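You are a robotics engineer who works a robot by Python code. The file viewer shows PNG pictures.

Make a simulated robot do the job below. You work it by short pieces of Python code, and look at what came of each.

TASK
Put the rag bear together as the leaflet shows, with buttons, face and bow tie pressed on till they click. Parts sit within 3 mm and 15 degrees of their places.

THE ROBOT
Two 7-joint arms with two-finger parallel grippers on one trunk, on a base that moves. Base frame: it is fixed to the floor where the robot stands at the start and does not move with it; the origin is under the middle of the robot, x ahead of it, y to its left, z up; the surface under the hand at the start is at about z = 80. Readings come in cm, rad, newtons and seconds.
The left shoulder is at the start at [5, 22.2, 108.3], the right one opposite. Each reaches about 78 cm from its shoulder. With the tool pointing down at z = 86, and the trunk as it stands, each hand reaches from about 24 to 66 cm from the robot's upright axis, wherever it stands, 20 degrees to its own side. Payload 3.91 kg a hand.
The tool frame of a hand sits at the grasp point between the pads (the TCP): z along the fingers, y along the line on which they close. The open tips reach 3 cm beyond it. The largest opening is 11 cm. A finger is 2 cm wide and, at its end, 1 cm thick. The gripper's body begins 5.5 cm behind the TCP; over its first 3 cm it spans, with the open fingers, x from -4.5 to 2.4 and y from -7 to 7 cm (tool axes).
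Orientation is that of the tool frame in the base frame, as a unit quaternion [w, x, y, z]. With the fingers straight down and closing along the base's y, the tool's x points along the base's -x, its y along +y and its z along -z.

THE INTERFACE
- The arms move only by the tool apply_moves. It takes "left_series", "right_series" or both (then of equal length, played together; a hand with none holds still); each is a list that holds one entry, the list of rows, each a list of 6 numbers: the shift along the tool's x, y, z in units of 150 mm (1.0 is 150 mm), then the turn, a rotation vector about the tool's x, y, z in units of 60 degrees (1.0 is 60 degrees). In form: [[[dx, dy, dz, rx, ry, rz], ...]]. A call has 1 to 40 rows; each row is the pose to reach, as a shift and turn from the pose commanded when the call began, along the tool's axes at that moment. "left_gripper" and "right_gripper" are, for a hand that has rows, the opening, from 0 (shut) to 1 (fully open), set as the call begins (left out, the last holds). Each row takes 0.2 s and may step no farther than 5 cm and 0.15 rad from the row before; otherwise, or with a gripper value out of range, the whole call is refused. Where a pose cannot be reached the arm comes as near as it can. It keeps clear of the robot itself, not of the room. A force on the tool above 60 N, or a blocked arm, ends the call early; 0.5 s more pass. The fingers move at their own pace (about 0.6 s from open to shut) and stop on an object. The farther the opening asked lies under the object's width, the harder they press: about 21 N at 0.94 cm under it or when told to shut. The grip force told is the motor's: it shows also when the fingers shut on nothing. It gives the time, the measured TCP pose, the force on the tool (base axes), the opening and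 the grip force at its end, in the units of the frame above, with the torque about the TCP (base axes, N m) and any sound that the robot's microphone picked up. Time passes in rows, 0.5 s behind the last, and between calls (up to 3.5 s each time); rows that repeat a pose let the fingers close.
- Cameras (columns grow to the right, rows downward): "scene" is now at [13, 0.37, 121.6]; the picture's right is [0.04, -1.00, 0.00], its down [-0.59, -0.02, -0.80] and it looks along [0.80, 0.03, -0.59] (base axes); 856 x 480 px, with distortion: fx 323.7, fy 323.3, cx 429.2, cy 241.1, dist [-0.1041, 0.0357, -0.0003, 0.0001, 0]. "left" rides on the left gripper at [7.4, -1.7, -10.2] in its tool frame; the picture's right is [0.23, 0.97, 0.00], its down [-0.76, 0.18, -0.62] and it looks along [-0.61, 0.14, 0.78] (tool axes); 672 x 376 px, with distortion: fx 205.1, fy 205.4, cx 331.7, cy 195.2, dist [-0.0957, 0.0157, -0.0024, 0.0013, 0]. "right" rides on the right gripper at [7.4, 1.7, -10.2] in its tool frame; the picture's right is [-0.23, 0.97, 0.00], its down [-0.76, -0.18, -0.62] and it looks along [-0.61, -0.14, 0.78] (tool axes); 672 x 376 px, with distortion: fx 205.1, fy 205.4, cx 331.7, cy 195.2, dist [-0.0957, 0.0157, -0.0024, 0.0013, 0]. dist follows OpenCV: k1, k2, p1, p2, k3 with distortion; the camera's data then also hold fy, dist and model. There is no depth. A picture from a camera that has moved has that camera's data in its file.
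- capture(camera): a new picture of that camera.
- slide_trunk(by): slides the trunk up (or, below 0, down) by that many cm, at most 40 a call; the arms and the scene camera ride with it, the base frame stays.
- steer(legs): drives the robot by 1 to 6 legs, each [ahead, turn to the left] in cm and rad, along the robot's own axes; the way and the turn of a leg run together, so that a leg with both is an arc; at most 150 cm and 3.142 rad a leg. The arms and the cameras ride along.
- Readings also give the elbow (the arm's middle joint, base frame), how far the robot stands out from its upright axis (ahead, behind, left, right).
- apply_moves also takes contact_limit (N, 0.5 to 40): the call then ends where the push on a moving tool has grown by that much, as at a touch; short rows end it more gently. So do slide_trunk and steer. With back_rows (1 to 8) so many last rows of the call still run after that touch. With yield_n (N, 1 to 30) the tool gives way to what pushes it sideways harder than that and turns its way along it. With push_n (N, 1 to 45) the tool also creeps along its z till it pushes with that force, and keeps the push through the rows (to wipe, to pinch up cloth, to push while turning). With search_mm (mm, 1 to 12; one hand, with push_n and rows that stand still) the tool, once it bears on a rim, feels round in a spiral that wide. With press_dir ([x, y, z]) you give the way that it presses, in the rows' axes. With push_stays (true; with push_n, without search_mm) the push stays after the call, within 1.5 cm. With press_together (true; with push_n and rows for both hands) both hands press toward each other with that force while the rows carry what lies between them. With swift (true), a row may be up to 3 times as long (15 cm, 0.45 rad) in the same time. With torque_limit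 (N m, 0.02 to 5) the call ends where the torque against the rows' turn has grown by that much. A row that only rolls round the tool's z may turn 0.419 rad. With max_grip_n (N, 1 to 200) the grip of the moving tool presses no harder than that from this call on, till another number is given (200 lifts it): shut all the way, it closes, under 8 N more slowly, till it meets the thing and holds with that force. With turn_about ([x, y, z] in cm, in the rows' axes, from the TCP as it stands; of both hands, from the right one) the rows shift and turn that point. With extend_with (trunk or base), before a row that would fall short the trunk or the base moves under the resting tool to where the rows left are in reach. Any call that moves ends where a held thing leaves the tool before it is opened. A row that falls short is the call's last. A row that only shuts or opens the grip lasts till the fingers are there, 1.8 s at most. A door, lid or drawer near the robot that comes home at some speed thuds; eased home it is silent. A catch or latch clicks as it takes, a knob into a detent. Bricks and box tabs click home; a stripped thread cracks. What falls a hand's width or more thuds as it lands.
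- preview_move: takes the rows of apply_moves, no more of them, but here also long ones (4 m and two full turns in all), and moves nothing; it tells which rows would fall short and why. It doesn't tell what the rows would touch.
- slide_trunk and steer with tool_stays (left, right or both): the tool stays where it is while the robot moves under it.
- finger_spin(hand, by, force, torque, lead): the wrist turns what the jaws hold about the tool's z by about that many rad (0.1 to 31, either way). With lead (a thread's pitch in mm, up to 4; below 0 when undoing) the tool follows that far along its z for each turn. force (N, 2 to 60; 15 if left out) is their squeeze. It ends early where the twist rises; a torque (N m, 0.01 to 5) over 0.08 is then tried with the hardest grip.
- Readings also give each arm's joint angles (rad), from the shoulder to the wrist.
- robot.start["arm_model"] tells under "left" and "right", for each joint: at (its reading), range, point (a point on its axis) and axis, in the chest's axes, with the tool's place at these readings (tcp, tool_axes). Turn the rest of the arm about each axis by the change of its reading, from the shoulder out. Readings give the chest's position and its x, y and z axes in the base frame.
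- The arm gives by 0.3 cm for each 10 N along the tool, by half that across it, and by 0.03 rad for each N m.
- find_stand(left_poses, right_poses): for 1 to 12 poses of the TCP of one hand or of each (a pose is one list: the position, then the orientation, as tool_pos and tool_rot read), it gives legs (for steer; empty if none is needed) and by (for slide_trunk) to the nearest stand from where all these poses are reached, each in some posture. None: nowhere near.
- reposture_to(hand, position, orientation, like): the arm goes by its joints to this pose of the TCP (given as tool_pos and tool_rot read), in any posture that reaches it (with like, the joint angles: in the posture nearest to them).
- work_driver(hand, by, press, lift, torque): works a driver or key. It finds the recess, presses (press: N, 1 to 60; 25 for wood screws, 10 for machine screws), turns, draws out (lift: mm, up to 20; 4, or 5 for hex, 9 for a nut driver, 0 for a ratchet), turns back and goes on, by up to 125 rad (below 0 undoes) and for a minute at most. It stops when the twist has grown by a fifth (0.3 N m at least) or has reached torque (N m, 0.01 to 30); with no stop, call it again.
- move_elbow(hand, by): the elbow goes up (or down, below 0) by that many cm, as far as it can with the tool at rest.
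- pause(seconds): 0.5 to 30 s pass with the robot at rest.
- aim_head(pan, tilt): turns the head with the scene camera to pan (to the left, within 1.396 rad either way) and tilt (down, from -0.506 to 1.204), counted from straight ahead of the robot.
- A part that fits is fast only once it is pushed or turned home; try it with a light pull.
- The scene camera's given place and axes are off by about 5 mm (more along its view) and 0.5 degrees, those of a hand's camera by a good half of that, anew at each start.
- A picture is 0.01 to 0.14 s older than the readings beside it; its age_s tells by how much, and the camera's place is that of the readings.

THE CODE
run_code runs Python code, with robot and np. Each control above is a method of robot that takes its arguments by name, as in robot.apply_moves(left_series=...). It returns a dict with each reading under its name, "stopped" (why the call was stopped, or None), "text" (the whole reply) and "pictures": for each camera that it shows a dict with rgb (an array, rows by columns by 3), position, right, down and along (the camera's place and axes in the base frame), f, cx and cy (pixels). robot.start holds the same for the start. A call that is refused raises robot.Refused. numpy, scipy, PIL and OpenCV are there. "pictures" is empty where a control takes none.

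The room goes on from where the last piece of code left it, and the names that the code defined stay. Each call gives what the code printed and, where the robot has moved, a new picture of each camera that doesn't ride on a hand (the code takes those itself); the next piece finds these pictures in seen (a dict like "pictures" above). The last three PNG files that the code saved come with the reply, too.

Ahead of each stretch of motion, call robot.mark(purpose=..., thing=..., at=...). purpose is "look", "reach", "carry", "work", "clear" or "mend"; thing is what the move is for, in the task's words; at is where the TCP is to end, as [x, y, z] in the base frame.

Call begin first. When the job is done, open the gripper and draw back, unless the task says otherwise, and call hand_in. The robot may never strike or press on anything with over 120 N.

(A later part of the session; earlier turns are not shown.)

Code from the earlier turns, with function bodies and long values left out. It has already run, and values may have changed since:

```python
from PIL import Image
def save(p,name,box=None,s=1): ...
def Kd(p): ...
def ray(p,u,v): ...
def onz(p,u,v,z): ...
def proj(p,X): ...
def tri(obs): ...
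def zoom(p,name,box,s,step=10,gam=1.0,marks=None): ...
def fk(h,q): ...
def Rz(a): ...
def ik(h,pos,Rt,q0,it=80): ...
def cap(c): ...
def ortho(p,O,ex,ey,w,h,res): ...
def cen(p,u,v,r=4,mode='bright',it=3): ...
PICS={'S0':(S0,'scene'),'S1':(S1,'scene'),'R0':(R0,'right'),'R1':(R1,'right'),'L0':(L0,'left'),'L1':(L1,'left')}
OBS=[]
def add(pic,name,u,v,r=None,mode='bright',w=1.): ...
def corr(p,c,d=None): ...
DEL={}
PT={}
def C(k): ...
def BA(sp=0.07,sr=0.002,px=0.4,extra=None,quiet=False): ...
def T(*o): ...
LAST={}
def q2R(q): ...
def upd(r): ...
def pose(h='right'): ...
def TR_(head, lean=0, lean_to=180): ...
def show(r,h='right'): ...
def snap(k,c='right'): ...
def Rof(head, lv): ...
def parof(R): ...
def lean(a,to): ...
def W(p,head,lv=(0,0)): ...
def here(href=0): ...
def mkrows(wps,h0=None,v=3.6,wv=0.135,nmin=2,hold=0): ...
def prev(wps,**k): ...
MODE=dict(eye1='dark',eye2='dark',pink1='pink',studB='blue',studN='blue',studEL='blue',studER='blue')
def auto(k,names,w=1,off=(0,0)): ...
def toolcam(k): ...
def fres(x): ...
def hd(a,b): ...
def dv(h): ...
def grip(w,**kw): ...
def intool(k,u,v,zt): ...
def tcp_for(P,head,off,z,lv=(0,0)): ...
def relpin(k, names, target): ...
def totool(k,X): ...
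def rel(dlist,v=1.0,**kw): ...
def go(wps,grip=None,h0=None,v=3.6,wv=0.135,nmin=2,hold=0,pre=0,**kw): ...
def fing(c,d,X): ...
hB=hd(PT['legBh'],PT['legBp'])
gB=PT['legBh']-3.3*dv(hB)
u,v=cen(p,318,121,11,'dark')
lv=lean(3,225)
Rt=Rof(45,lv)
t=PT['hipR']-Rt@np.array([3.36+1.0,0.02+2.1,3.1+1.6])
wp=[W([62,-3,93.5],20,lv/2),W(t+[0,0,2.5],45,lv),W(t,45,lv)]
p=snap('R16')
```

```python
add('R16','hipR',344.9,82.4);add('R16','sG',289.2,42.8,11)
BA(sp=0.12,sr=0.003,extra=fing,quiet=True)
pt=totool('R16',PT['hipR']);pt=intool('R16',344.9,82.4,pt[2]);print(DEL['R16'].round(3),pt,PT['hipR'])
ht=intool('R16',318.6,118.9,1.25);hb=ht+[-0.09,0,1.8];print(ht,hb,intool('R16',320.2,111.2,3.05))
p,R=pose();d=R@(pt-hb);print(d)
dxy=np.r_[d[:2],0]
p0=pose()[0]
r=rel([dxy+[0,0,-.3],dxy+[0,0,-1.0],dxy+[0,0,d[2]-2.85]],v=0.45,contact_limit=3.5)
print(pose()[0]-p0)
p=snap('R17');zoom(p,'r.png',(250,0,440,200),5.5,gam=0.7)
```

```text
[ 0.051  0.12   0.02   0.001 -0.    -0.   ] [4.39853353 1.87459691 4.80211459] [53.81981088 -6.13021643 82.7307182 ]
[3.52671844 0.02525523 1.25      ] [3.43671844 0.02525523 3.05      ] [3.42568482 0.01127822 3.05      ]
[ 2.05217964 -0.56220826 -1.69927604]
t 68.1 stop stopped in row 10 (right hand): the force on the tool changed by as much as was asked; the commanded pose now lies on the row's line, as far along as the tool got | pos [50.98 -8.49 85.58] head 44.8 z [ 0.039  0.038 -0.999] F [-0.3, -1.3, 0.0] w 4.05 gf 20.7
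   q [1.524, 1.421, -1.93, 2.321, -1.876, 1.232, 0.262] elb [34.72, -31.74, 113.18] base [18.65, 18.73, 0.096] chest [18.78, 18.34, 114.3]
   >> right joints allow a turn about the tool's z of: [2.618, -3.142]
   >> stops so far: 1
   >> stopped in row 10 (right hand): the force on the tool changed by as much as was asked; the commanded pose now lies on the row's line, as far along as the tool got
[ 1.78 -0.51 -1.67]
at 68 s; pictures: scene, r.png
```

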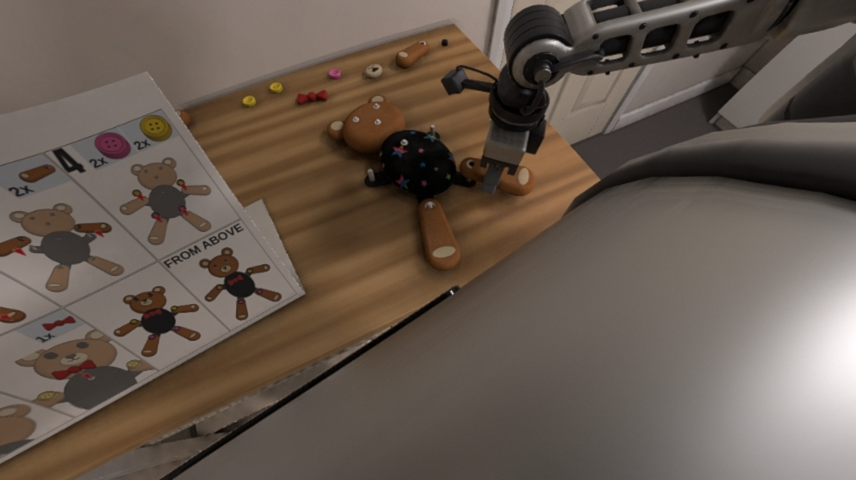

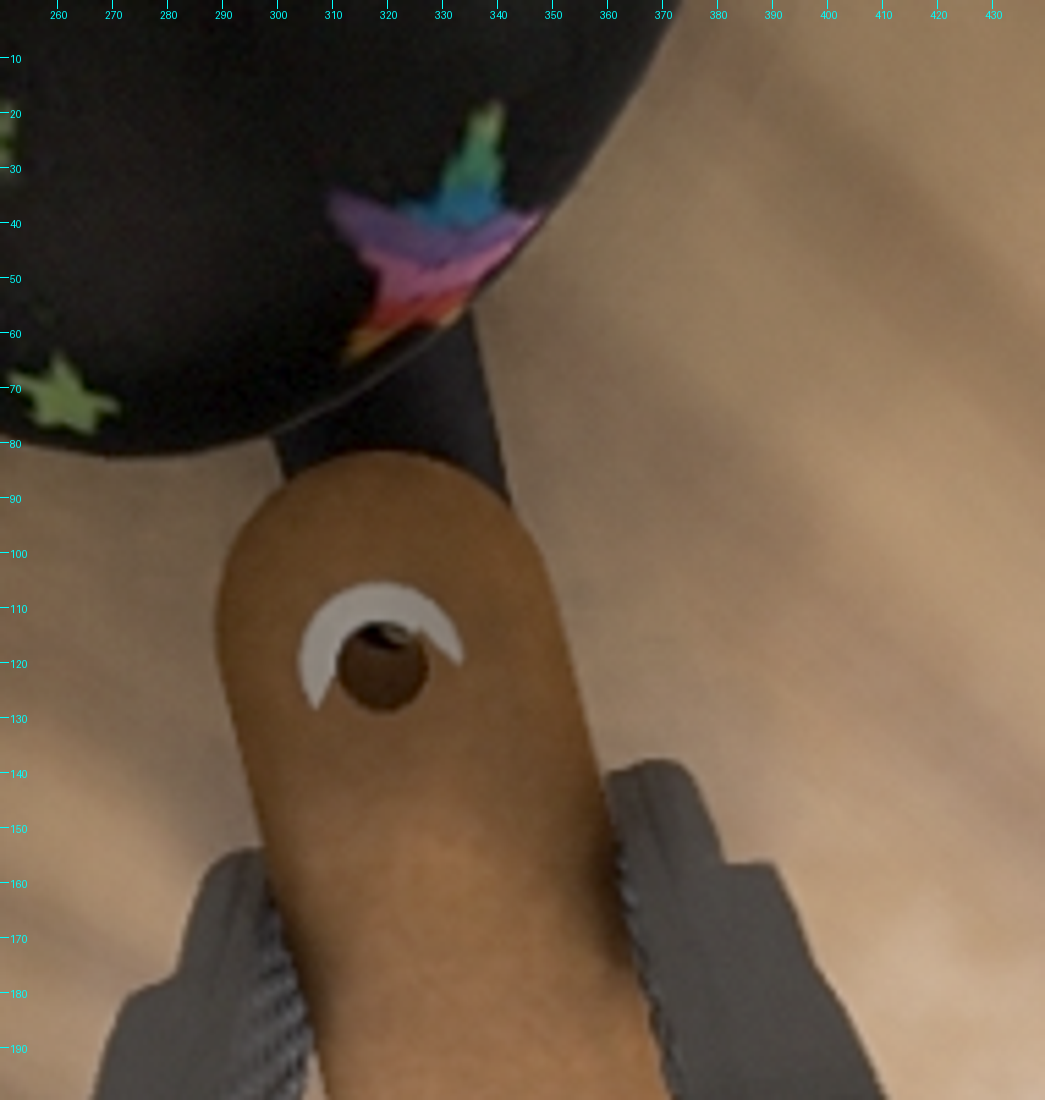

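```python
p=PICS['R17'][0]
add('R17','sG',261.3,72,12);m=auto('R17',['sg'])
BA(sp=0.12,sr=0.003,extra=fing,quiet=True)
pt=totool('R17',PT['hipR']);print(DEL['R17'].round(3),pt,[(o[1],(proj(C('R17'),PT[o[1]])[0]-o[2:4]).round(1)) for o in OBS if o[0]=='R17'])
a=zoom(PICS['R16'][0],None,(295,75,345,140),14,step=5,gam=0.55);b=zoom(p,None,(295,75,345,140),14,step=5,gam=0.55,marks=proj(C('R17'),PT['hipR']))
Image.fromarray(np.hstack([np.array(a),np.array(b)])).save('r.png')
zoom(p,'a.png',(150,0,500,240),4,gam=0.7)
```

```text
sg 3.0 3.7; 
[ 0.106  0.21  -0.277  0.001 -0.002  0.   ] [3.36454435 0.31721385 2.42654913] [('sG', array([ 0.3, -1.6])), ('sg', array([-0.3,  0.7]))]
at 68 s; pictures: r.png, a.png
```

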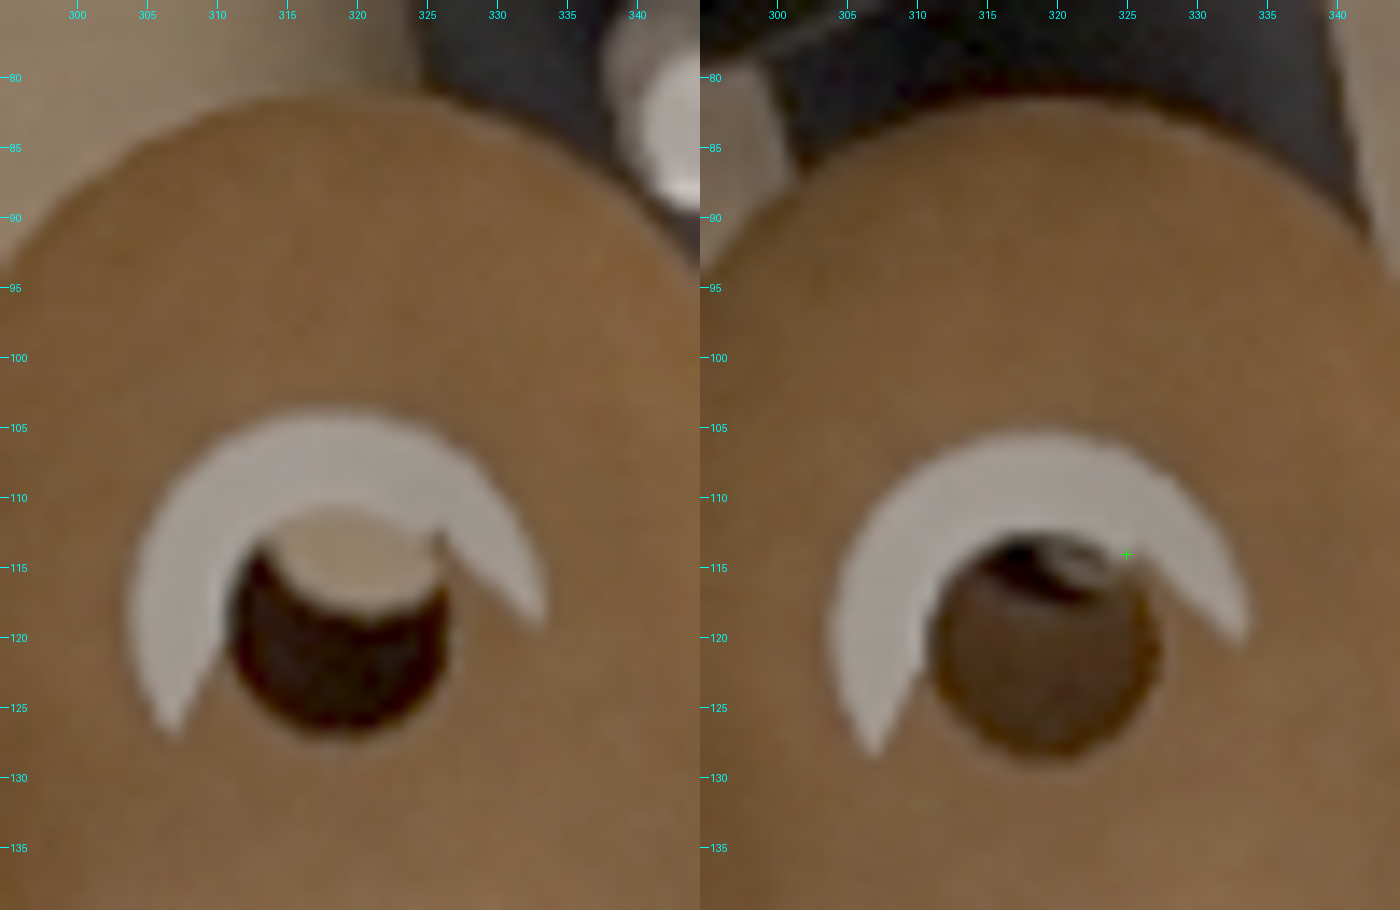

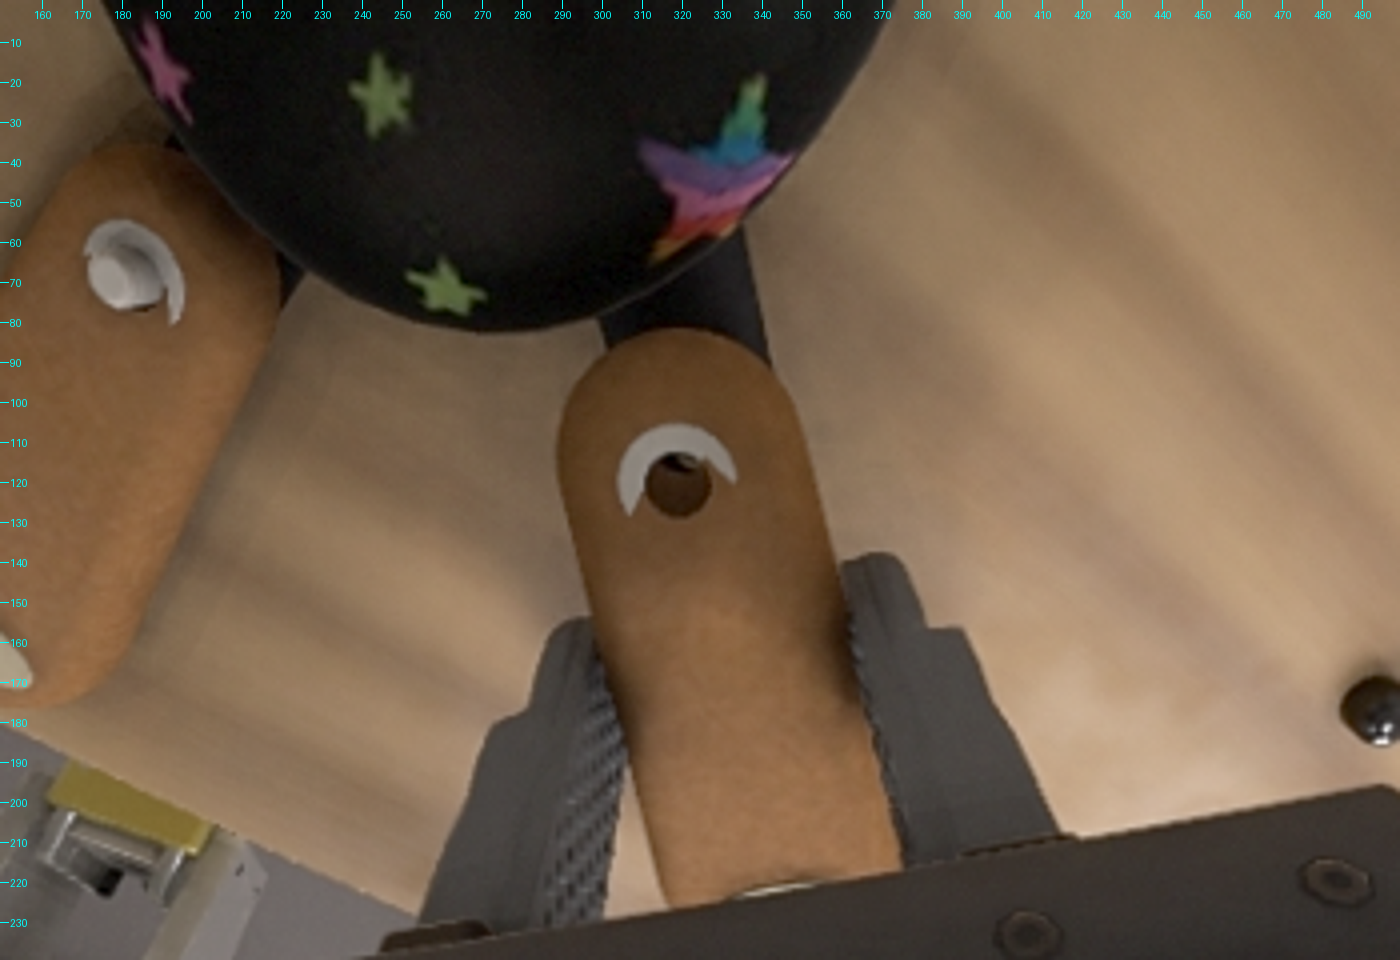

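```python
OBS[:]=[o for o in OBS if o[0]!='R17']
add('R17','sG',261.3,72,12);add('R17','sg',244.4,23.4,13);add('R17','sP',190,18,w=.4);add('R17','hipL',177,70,w=.6)
BA(sp=0.12,sr=0.003,extra=fing,quiet=True)
pt=totool('R17',PT['hipR']);print(DEL['R17'].round(3),pt,[(o[1],(proj(C('R17'),PT[o[1]])[0]-o[2:4]).round(1)) for o in OBS if o[0]=='R17'])
hb=intool('R17',320.5,110.6,2.83);print(hb,intool('R17',324,109.8,2.85))
```

```text
[ 0.111  0.14  -0.068  0.002 -0.001  0.001] [3.40177489 0.27244233 2.66798221] [('sG', array([ 0.4, -2.9])), ('sg', array([-0.1,  0.5])), ('sP', array([-0.5,  0.7])), ('hipL', array([-0.5,  0.3]))]
[3.51910898 0.06410246 2.83      ] [3.51038462 0.28307544 2.85      ]
at 68 s; pictures: none, as the robot has not moved
```

```python
p,R=pose();Pw=p+R@np.array([3.49,0.29,2.83]);Rt=Rof(44.8,(0,0));t=Pw-Rt@np.array([3.52,0.06,2.83]);print(t-p)
p0=p
r=go([W(t+[0,0,.2],44.8),W(t+[0,0,-.1],44.8),W(t+[0,0,-2.85],44.8)],v=0.4,wv=0.03,contact_limit=3.5)
print(pose()[0]-p0)
p=snap('R18');zoom(p,'r.png',(150,0,500,240),4,gam=0.7)
```

```text
[ 0.24572054 -0.08086013  0.19216555]
t 69.7 stop stopped in row 5 (right hand): the force on the tool changed by as much as was asked; the commanded pose now lies on the row's line, as far along as the tool got | pos [51.34 -8.46 85.46] head 44.9 z [-0.003 -0.003 -1.   ] F [-0.7, 0.3, 0.7] w 4.05 gf 20.9
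   q [1.524, 1.372, -1.922, 2.29, -1.848, 1.286, 0.272] elb [36.02, -31.37, 113.2] base [18.65, 18.72, 0.096] chest [18.77, 18.34, 114.3]
   >> right joints allow a turn about the tool's z of: [2.618, -3.142]
   >> stops so far: 1
   >> stopped in row 5 (right hand): the force on the tool changed by as much as was asked; the commanded pose now lies on the row's line, as far along as the tool got
[ 0.36  0.03 -0.12]
at 70 s; pictures: scene, r.png
```

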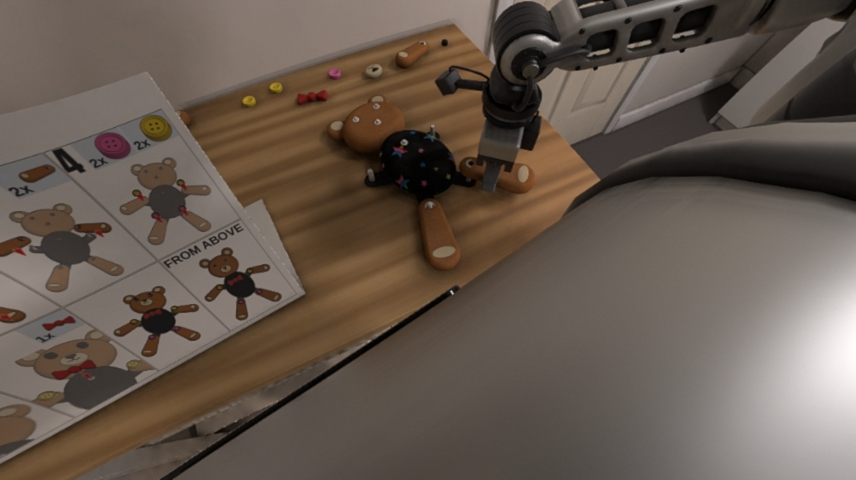

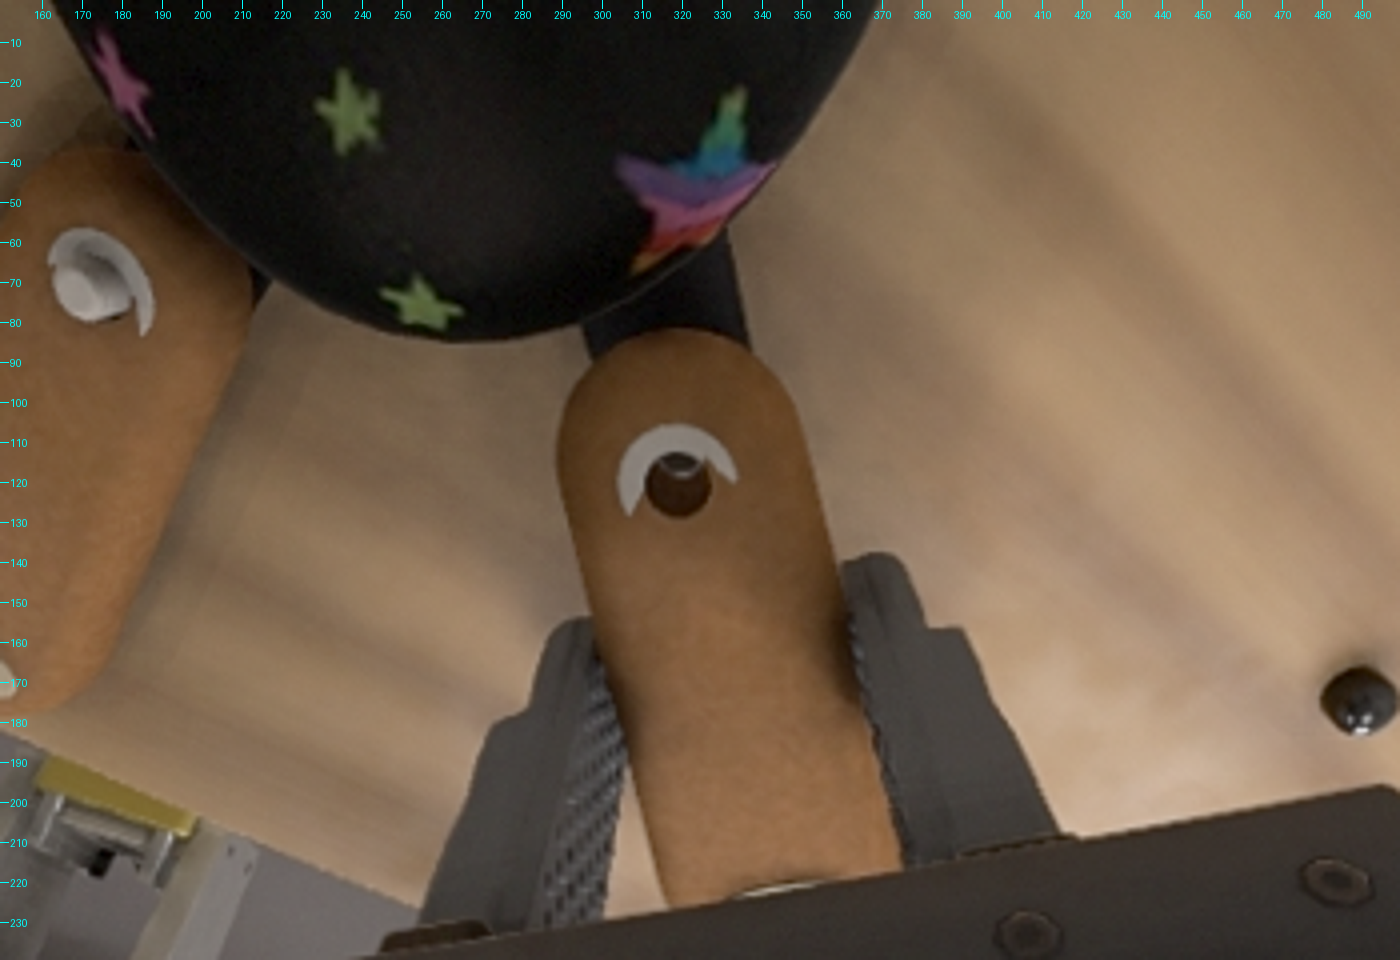

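```python
p0=pose()[0]
r=rel([np.array([0,0,-2.45])],v=0.4,contact_limit=5)
print(pose()[0]-p0)
p=snap('R19');zoom(p,'r.png',(150,0,500,240),4,gam=0.7)
```

```text
t 70.9 stop stopped in row 3 (right hand): the force on the tool changed by as much as was asked; the commanded pose now lies on the row's line, as far along as the tool got | pos [51.39 -8.43 85.38] head 44.9 z [-0.001 -0.003 -1.   ] F [0.0, -0.2, 0.4] w 4.05 gf 21.1
   q [1.52, 1.374, -1.918, 2.288, -1.85, 1.283, 0.269] elb [36.02, -31.37, 113.2] base [18.65, 18.72, 0.096] chest [18.79, 18.33, 114.3]
   >> right joints allow a turn about the tool's z of: [2.618, -3.142]
   >> stops so far: 1
   >> stopped in row 3 (right hand): the force on the tool changed by as much as was asked; the commanded pose now lies on the row's line, as far along as the tool got
[ 0.05  0.03 -0.08]
at 71 s; pictures: scene, r.png
```

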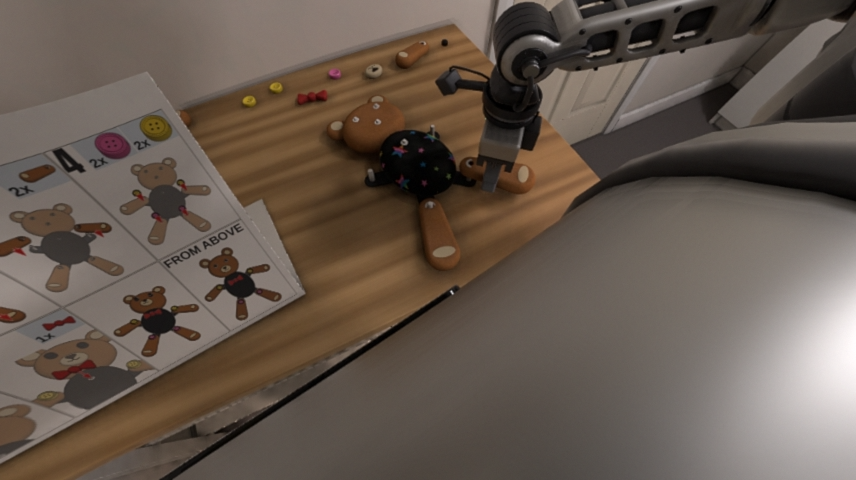

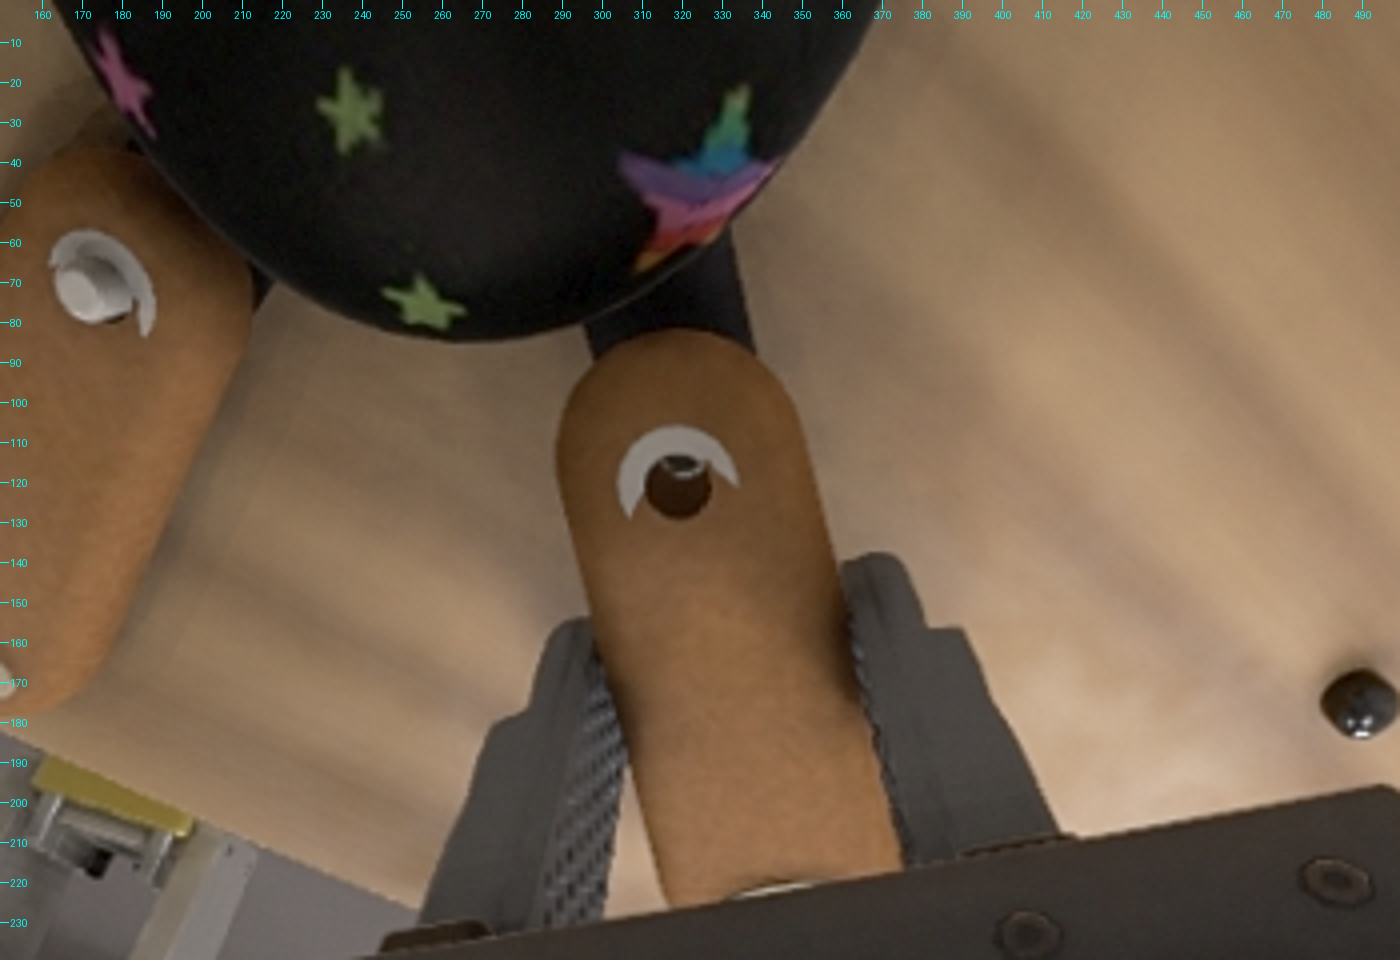

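```python
def avgcap(n=6,c='right'):
    ps=[cap(c) for i in range(n)];q=dict(ps[0]);q['rgb']=np.mean([x['rgb'] for x in ps],0).round().astype(np.uint8);return q
ims=[zoom(PICS[k][0],None,(304,102,334,134),16,step=5,gam=0.5) for k in('R16','R17','R18')]+[zoom(avgcap(),None,(304,102,334,134),16,step=5,gam=0.5)]
Image.fromarray(np.vstack([np.hstack([np.array(a) for a in ims[:2]]),np.hstack([np.array(a) for a in ims[2:]])])).save('r.png')
snap('S19','scene');zoom(PICS['S19'][0],'a.png',(420,130,550,220),10,gam=.7)
for k in('R18','R19'):
    add(k,'sG',254.6,75.3,12);add(k,'sg',236.7,27.5,13);add(k,'sP',181,21,w=.4);add(k,'hipL',168,72.5,w=.6)
BA(sp=0.12,sr=0.003,extra=fing,quiet=True)
for k in('R17','R18','R19'): print(k,totool(k,PT['hipR']).round(2),DEL[k].round(3),proj(C(k),PT['hipR']))
print(LAST['right_moment'])
```

```text
R17 [3.36 0.26 2.55] [ 0.107  0.178 -0.069  0.001 -0.001  0.   ] [[324.06727061 113.85470274]]
R18 [ 3.31 -0.02  2.35] [ 0.051 -0.022 -0.163  0.    -0.     0.002] [[319.7757022  116.70872399]]
R19 [3.3  0.02 2.28] [ 0.019  0.039 -0.173  0.    -0.     0.002] [[320.39047435 117.10836083]]
[0.0, 0.01, 0.01]
at 71 s; pictures: r.png, a.png
```

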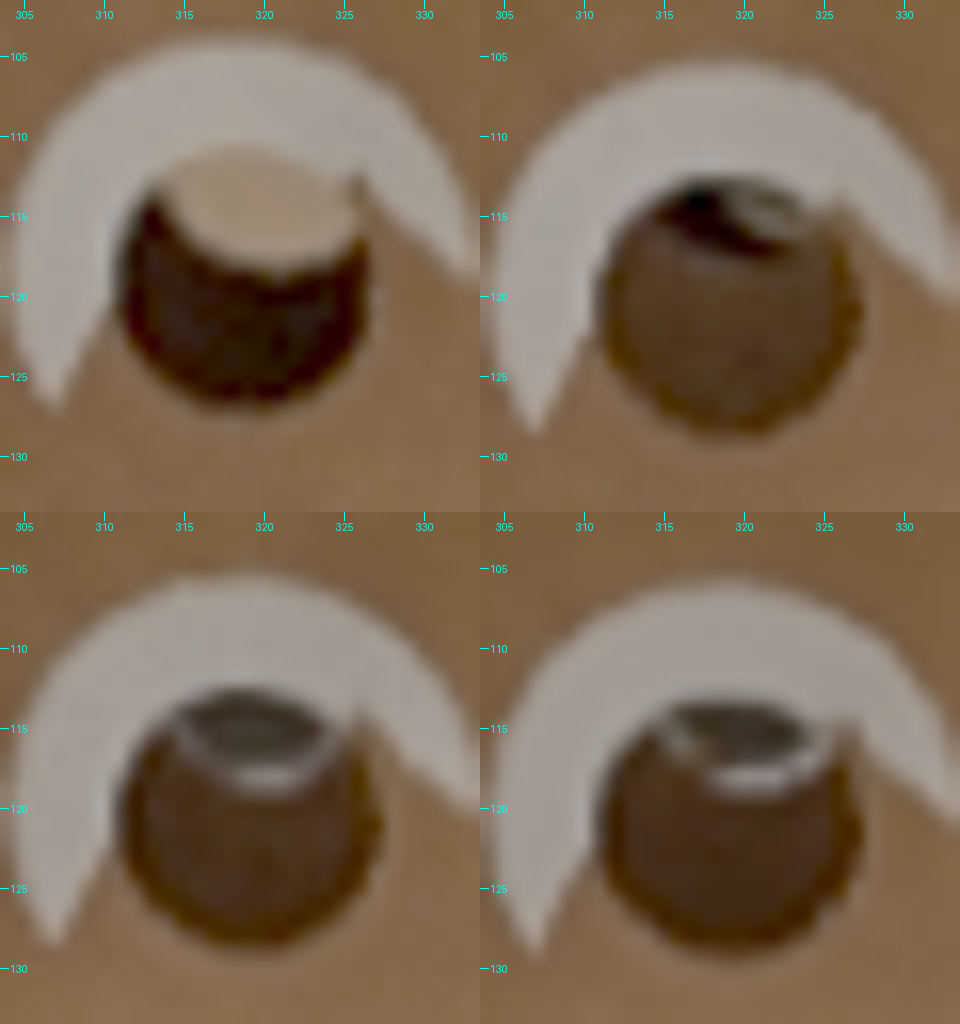

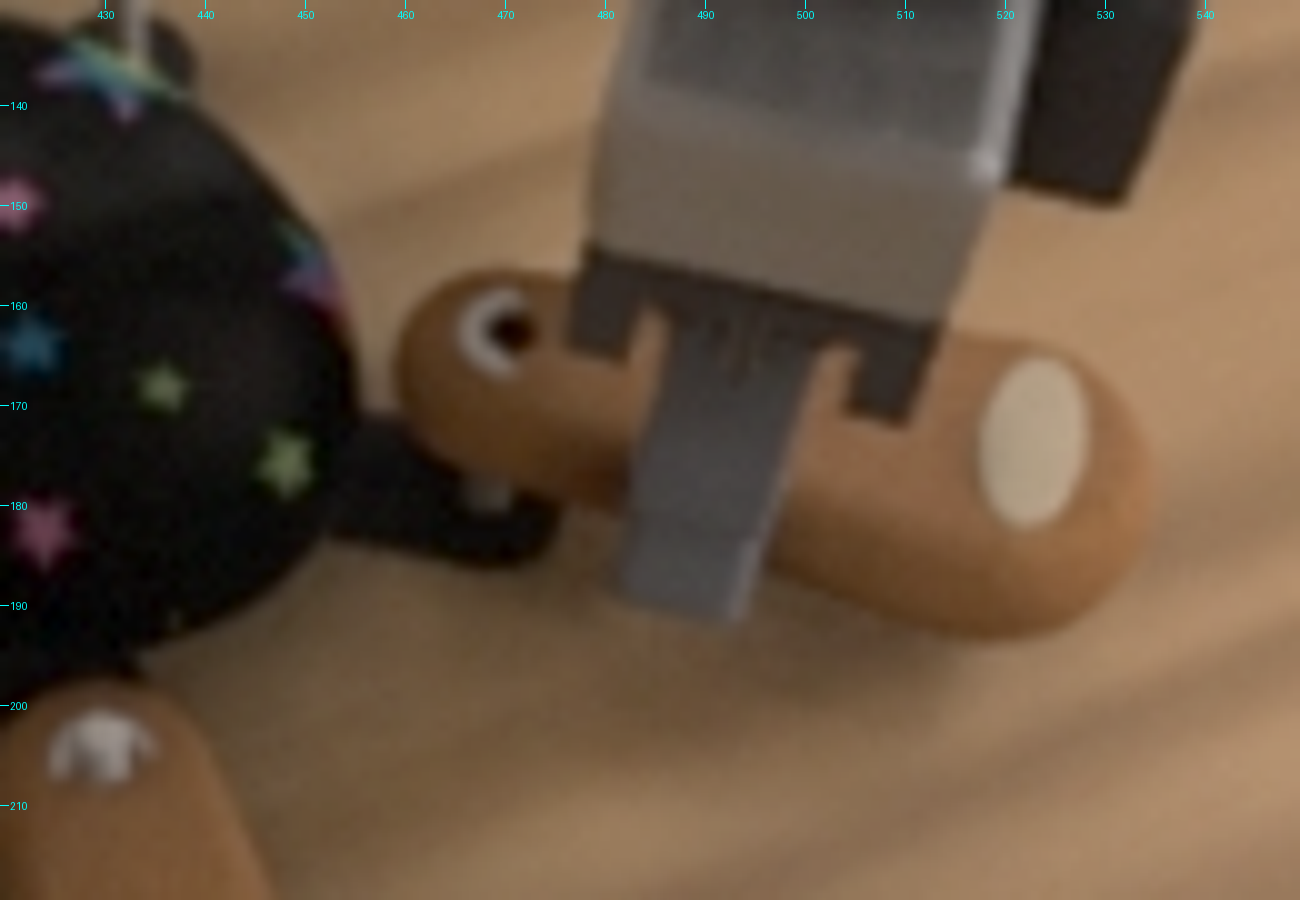

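```python
robot.mark(purpose='mend',thing='leg',at=[51.25,-8.55,83.2])
p0=pose()[0]
r=rel([-0.2*dv(45)+[0,0,0.1]],v=0.4)
print(pose()[0]-p0)
snap('R20');q=avgcap()
ims=[zoom(PICS['R19'][0],None,(304,102,334,134),16,step=5,gam=0.5),zoom(q,None,(304,102,334,134),16,step=5,gam=0.5)]
Image.fromarray(np.hstack([np.array(a) for a in ims])).save('r.png')
print(cen(PICS['R19'][0],254.6,75.3,12),cen(q,254.6,75.3,12))
```

```text
t 71.4 stop None | pos [51.02 -8.64 85.6 ] head 44.9 z [ 0.  0. -1.] F [-0.3, 1.0, -1.0] w 4.05 gf 21.1
   q [1.52, 1.388, -1.916, 2.299, -1.85, 1.286, 0.264] elb [35.63, -31.64, 113.23] base [18.65, 18.72, 0.096] chest [18.78, 18.33, 114.3]
   >> right joints allow a turn about the tool's z of: [2.618, -3.142]
   >> stops so far: 1
[-0.37 -0.21  0.22]
(np.float64(254.20414345903404), np.float64(83.33085735421382)) (np.float64(253.47029766320148), np.float64(80.68364183122893))
at 71 s; pictures: scene, r.png
```

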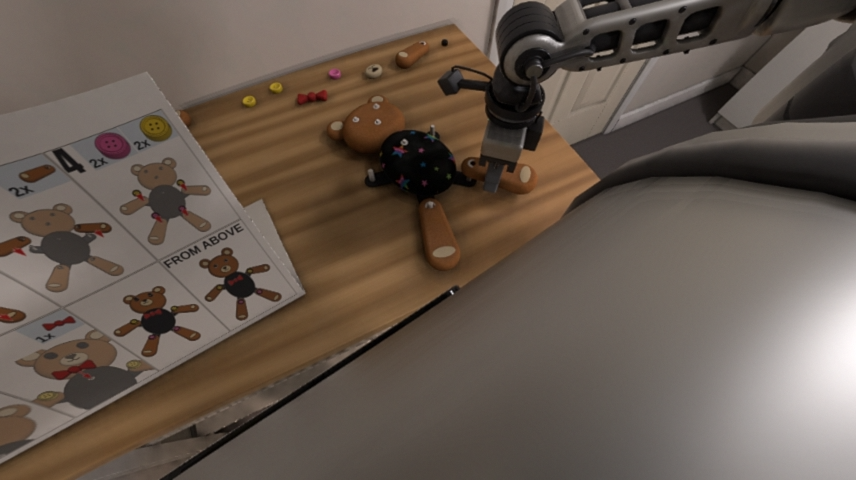

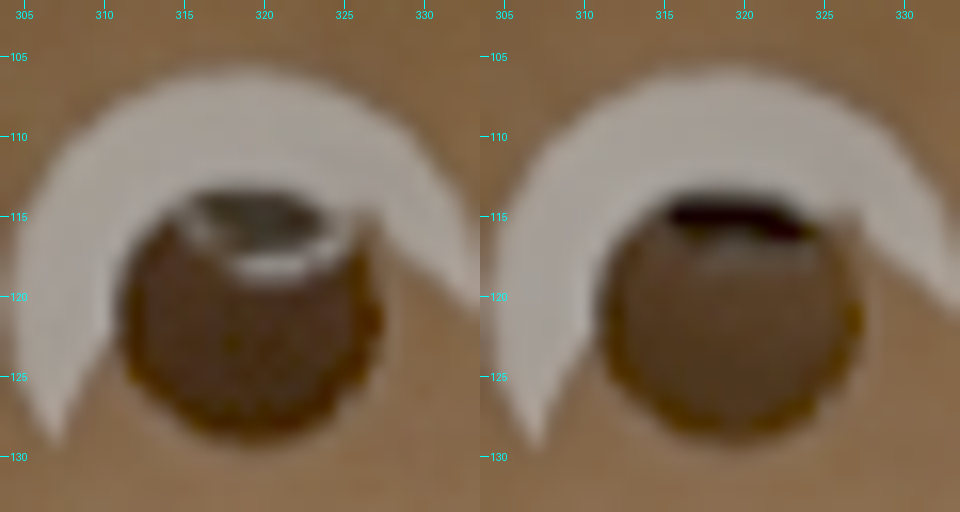

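```python
def cen(p,u,v,r=4,mode='bright',it=3):
    a=p['rgb'].astype(float);a=np.pad(a,((30,30),(30,30),(0,0)),mode='edge');u+=30;v+=30
    for k in range(it):
        u0,v0=int(round(u)),int(round(v));R=int(np.ceil(r))+1
        w=a[v0-R:v0+R+1,u0-R:u0+R+1]
        uu,vv=np.meshgrid(np.arange(u0-R,u0+R+1),np.arange(v0-R,v0+R+1))
        m=np.clip(r+.5-np.hypot(uu-u,vv-v),0,1)
        g={'bright':lambda:w.max(2),'dark':lambda:-w.max(2),'blue':lambda:w[...,2],'pink':lambda:w[...,2]-w[...,1],'yellow':lambda:(w[...,1]-w[...,2])/(w[...,0]+10),
           'green':lambda:np.maximum(w[...,1]-w[...,0],0),'cyan':lambda:np.maximum(w[...,2]-w[...,0],0),'mag':lambda:np.maximum(w[...,2]-w[...,1],0)}[mode]()
        lo,hi=np.percentile(g[m>.5],[12,97]);g=np.clip((g-lo)/(hi-lo),0,1);g=np.clip((g-.3)/.4,0,1)*m
        u,v=(g*uu).sum()/g.sum(),(g*vv).sum()/g.sum()
    return u-30,v-30
MODE.update(sG='green',sg='green',sP='mag',sp='mag',sb='cyan',st='cyan')
OBS[:]=[o for o in OBS if o[0] not in('R17','R18','R19') and not(o[0]=='R16' and o[1]=='sG')]
add('R16','sG',289.2,42.8,12,'green')
for k,o in dict(R17=[(261.3,72),(244.4,23.4),(190,18)],R18=[(254.4,75.2),(236.5,27.5),(181,21)],R19=[(255,75.2),(237,27.5),(181,21)],R20=[(254,70),(237,23),(182,18)]).items():
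    add(k,'sG',*o[0],13,'green');add(k,'sg',*o[1],14,'green');add(k,'sP',*o[2],16,'mag',w=.5)
BA(sp=0.12,sr=0.003,extra=fing,quiet=True)
for k in('R16','R17','R18','R19','R20'): print(k,totool(k,PT['hipR']).round(2),DEL[k].round(3),proj(C(k),PT['hipR']).round(1),[(o[1],np.round(o[2:4],1),(proj(C(k),PT[o[1]])[0]-o[2:4]).round(1)) for o in OBS if o[0]==k])
print(intool('R20',319.2,121.5,0.95),intool('R20',320.5,110.4,2.75))
```

```text
R16 [4.4  1.88 4.8 ] [ 0.033  0.119  0.024  0.001 -0.     0.   ] [[344.9  82.4]] [('hipR', array([344.9,  82.4]), array([ 0., -0.])), ('sG', array([289.4,  43.3]), array([-0.1, -0. ]))]
R17 [3.5  0.31 2.85] [ 0.049  0.105  0.049  0.001 -0.     0.   ] [[324.4 109.9]] [('sG', array([260.9,  72. ]), array([ 0.1, -0. ])), ('sg', array([245.1,  23.4]), array([-0.1, -0. ])), ('sP', array([190.1,  16.5]), array([-0.1,  0.1]))]
R18 [3.46 0.04 2.65] [ 0.001 -0.088 -0.027 -0.001 -0.     0.   ] [[320.2 112.5]] [('sG', array([255. ,  76.1]), array([ 0.1, -0. ])), ('sg', array([237.2,  27.8]), array([-0.,  0.])), ('sP', array([179.7,  19.8]), array([-0. ,  0.1]))]
R19 [3.45 0.06 2.63] [-0.022 -0.045  0.    -0.     0.    -0.   ] [[320.6 112.6]] [('sG', array([255.4,  75.9]), array([-0. ,  0.1])), ('sg', array([237.5,  27.6]), array([ 0., -0.])), ('sP', array([179.9,  19.6]), array([ 0.1, -0.1]))]
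R20 [3.73 0.1  2.71] [ 0.036  0.053  0.017  0.    -0.    -0.   ] [[320.1 107.6]] [('sG', array([254.3,  69.8]), array([0.1, 0.1])), ('sg', array([236.4,  20.3]), array([-0.1, -0. ])), ('sP', array([178.2,  12.5]), array([ 0.2, -0.1]))]
[3.47493634 0.05991688 0.95      ] [3.55001987 0.07659088 2.75      ]
at 71 s; pictures: none, as the robot has not moved
```

```python
p,R=pose();p0=p;d=R@np.array([0.17,0.02,0])
r=rel([d,d+[0,0,-.15],d+[0,0,-2.65]],v=0.25,contact_limit=3)
print(pose()[0]-p0)
p=snap('R21');zoom(p,'r.png',(150,0,500,240),4,gam=0.7)
```

```text
t 74.5 stop stopped in row 13 (right hand): the force on the tool changed by as much as was asked; the commanded pose now lies on the row's line, as far along as the tool got | pos [51.19 -8.59 83.19] head 44.9 z [-0.002 -0.001 -1.   ] F [-0.5, -0.5, 0.2] w 4.05 gf 20.8
   q [1.459, 1.349, -1.941, 2.255, -1.908, 1.223, 0.281] elb [36.69, -30.84, 112.72] base [18.65, 18.72, 0.096] chest [18.78, 18.34, 114.3]
   >> right joints allow a turn about the tool's z of: [2.618, -3.316]
   >> stops so far: 1
   >> stopped in row 13 (right hand): the force on the tool changed by as much as was asked; the commanded pose now lies on the row's line, as far along as the tool got
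[ 0.17  0.05 -2.41]
at 75 s; pictures: scene, r.png
```

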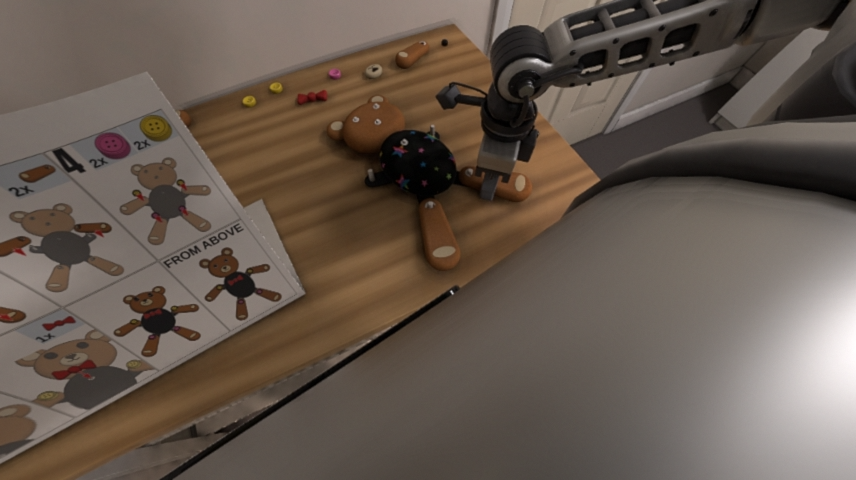

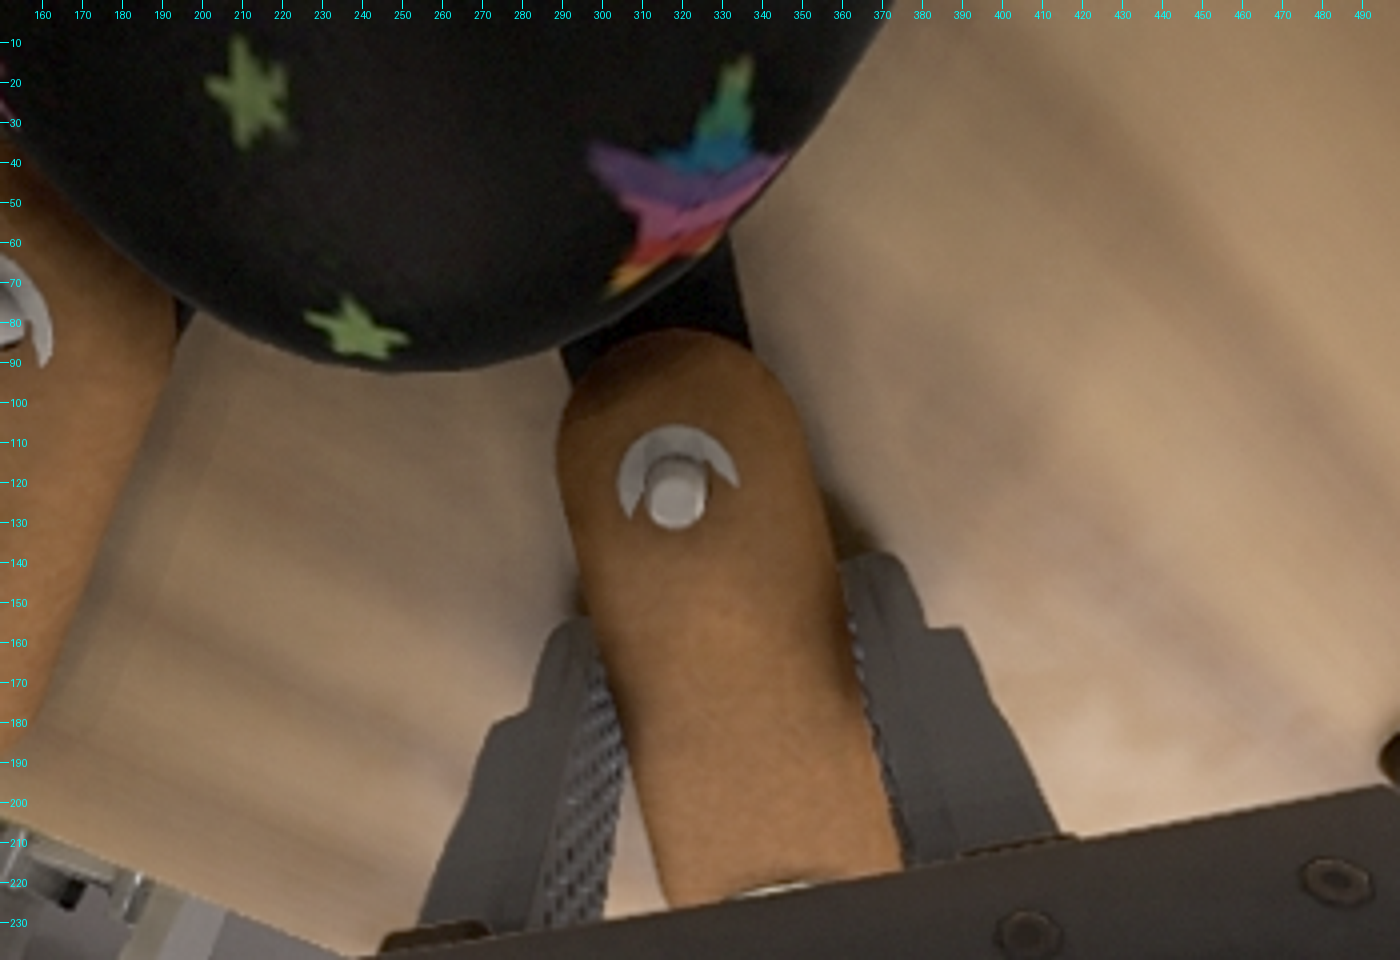

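```python
hA=hd(PT['armRh'],PT['armRp']);gA=PT['armRh']-2.6*dv(hA);gA[2]=83.35;print(hA,gA)
cur=here(45)
robot.mark(purpose='clear',thing='leg',at=[52,-8.6,89])
go([cur+[0,0,3,0,0,0],W([56,-9,91.5],25),W([78,-12,95],-65)],grip=5.6,pre=2)
p=snap('R22');snap('S22','scene');zoom(PICS['S22'][0],'a.png',(320,70,560,290),5,gam=0.8)
robot.mark(purpose='reach',thing='arm',at=gA.tolist())
r=upd(robot.steer(legs=[[0,np.radians(36)-LAST['robot x, y, heading'][2]]],tool_stays='right'));show(r)
p=snap('R23');zoom(p,'r.png',(0,0,672,376),2.3,step=50,gam=0.7,marks=proj(C('R23'),[PT[n] for n in('armRh','armRp','nosetri','eye2')]))
```

```text
-64.96458753575926 [ 88.30011554 -14.21191996  83.35      ]
t 79.0 stop None | pos [ 78.14 -12.13  94.84] head -64.8 z [-0.002  0.001 -1.   ] F [-0.5, 0.0, -0.3] w 5.57 gf 0.0
   q [1.602, 0.756, -1.674, 1.018, -1.508, 1.515, 1.484] elb [50.51, -20.22, 115.4] base [18.65, 18.72, 0.096] chest [18.7, 18.25, 114.81]
   >> right joints allow a turn about the tool's z of: [1.396, -4.363]
   >> stops so far: 1
t 84.0 stop None | pos [ 78.27 -11.6   95.02] head -64.4 z [-0.003 -0.001 -1.   ] F [0.1, -0.6, 0.8] w 5.57 gf 0.2
   q [1.578, 1.714, -1.607, 1.525, -1.571, 1.545, 1.567] elb [51.84, -22.19, 114.55] base [18.67, 18.05, 0.632] chest [18.72, 18.25, 114.81]
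   >> stops so far: 1
at 84 s; pictures: scene, a.png, r.png
```

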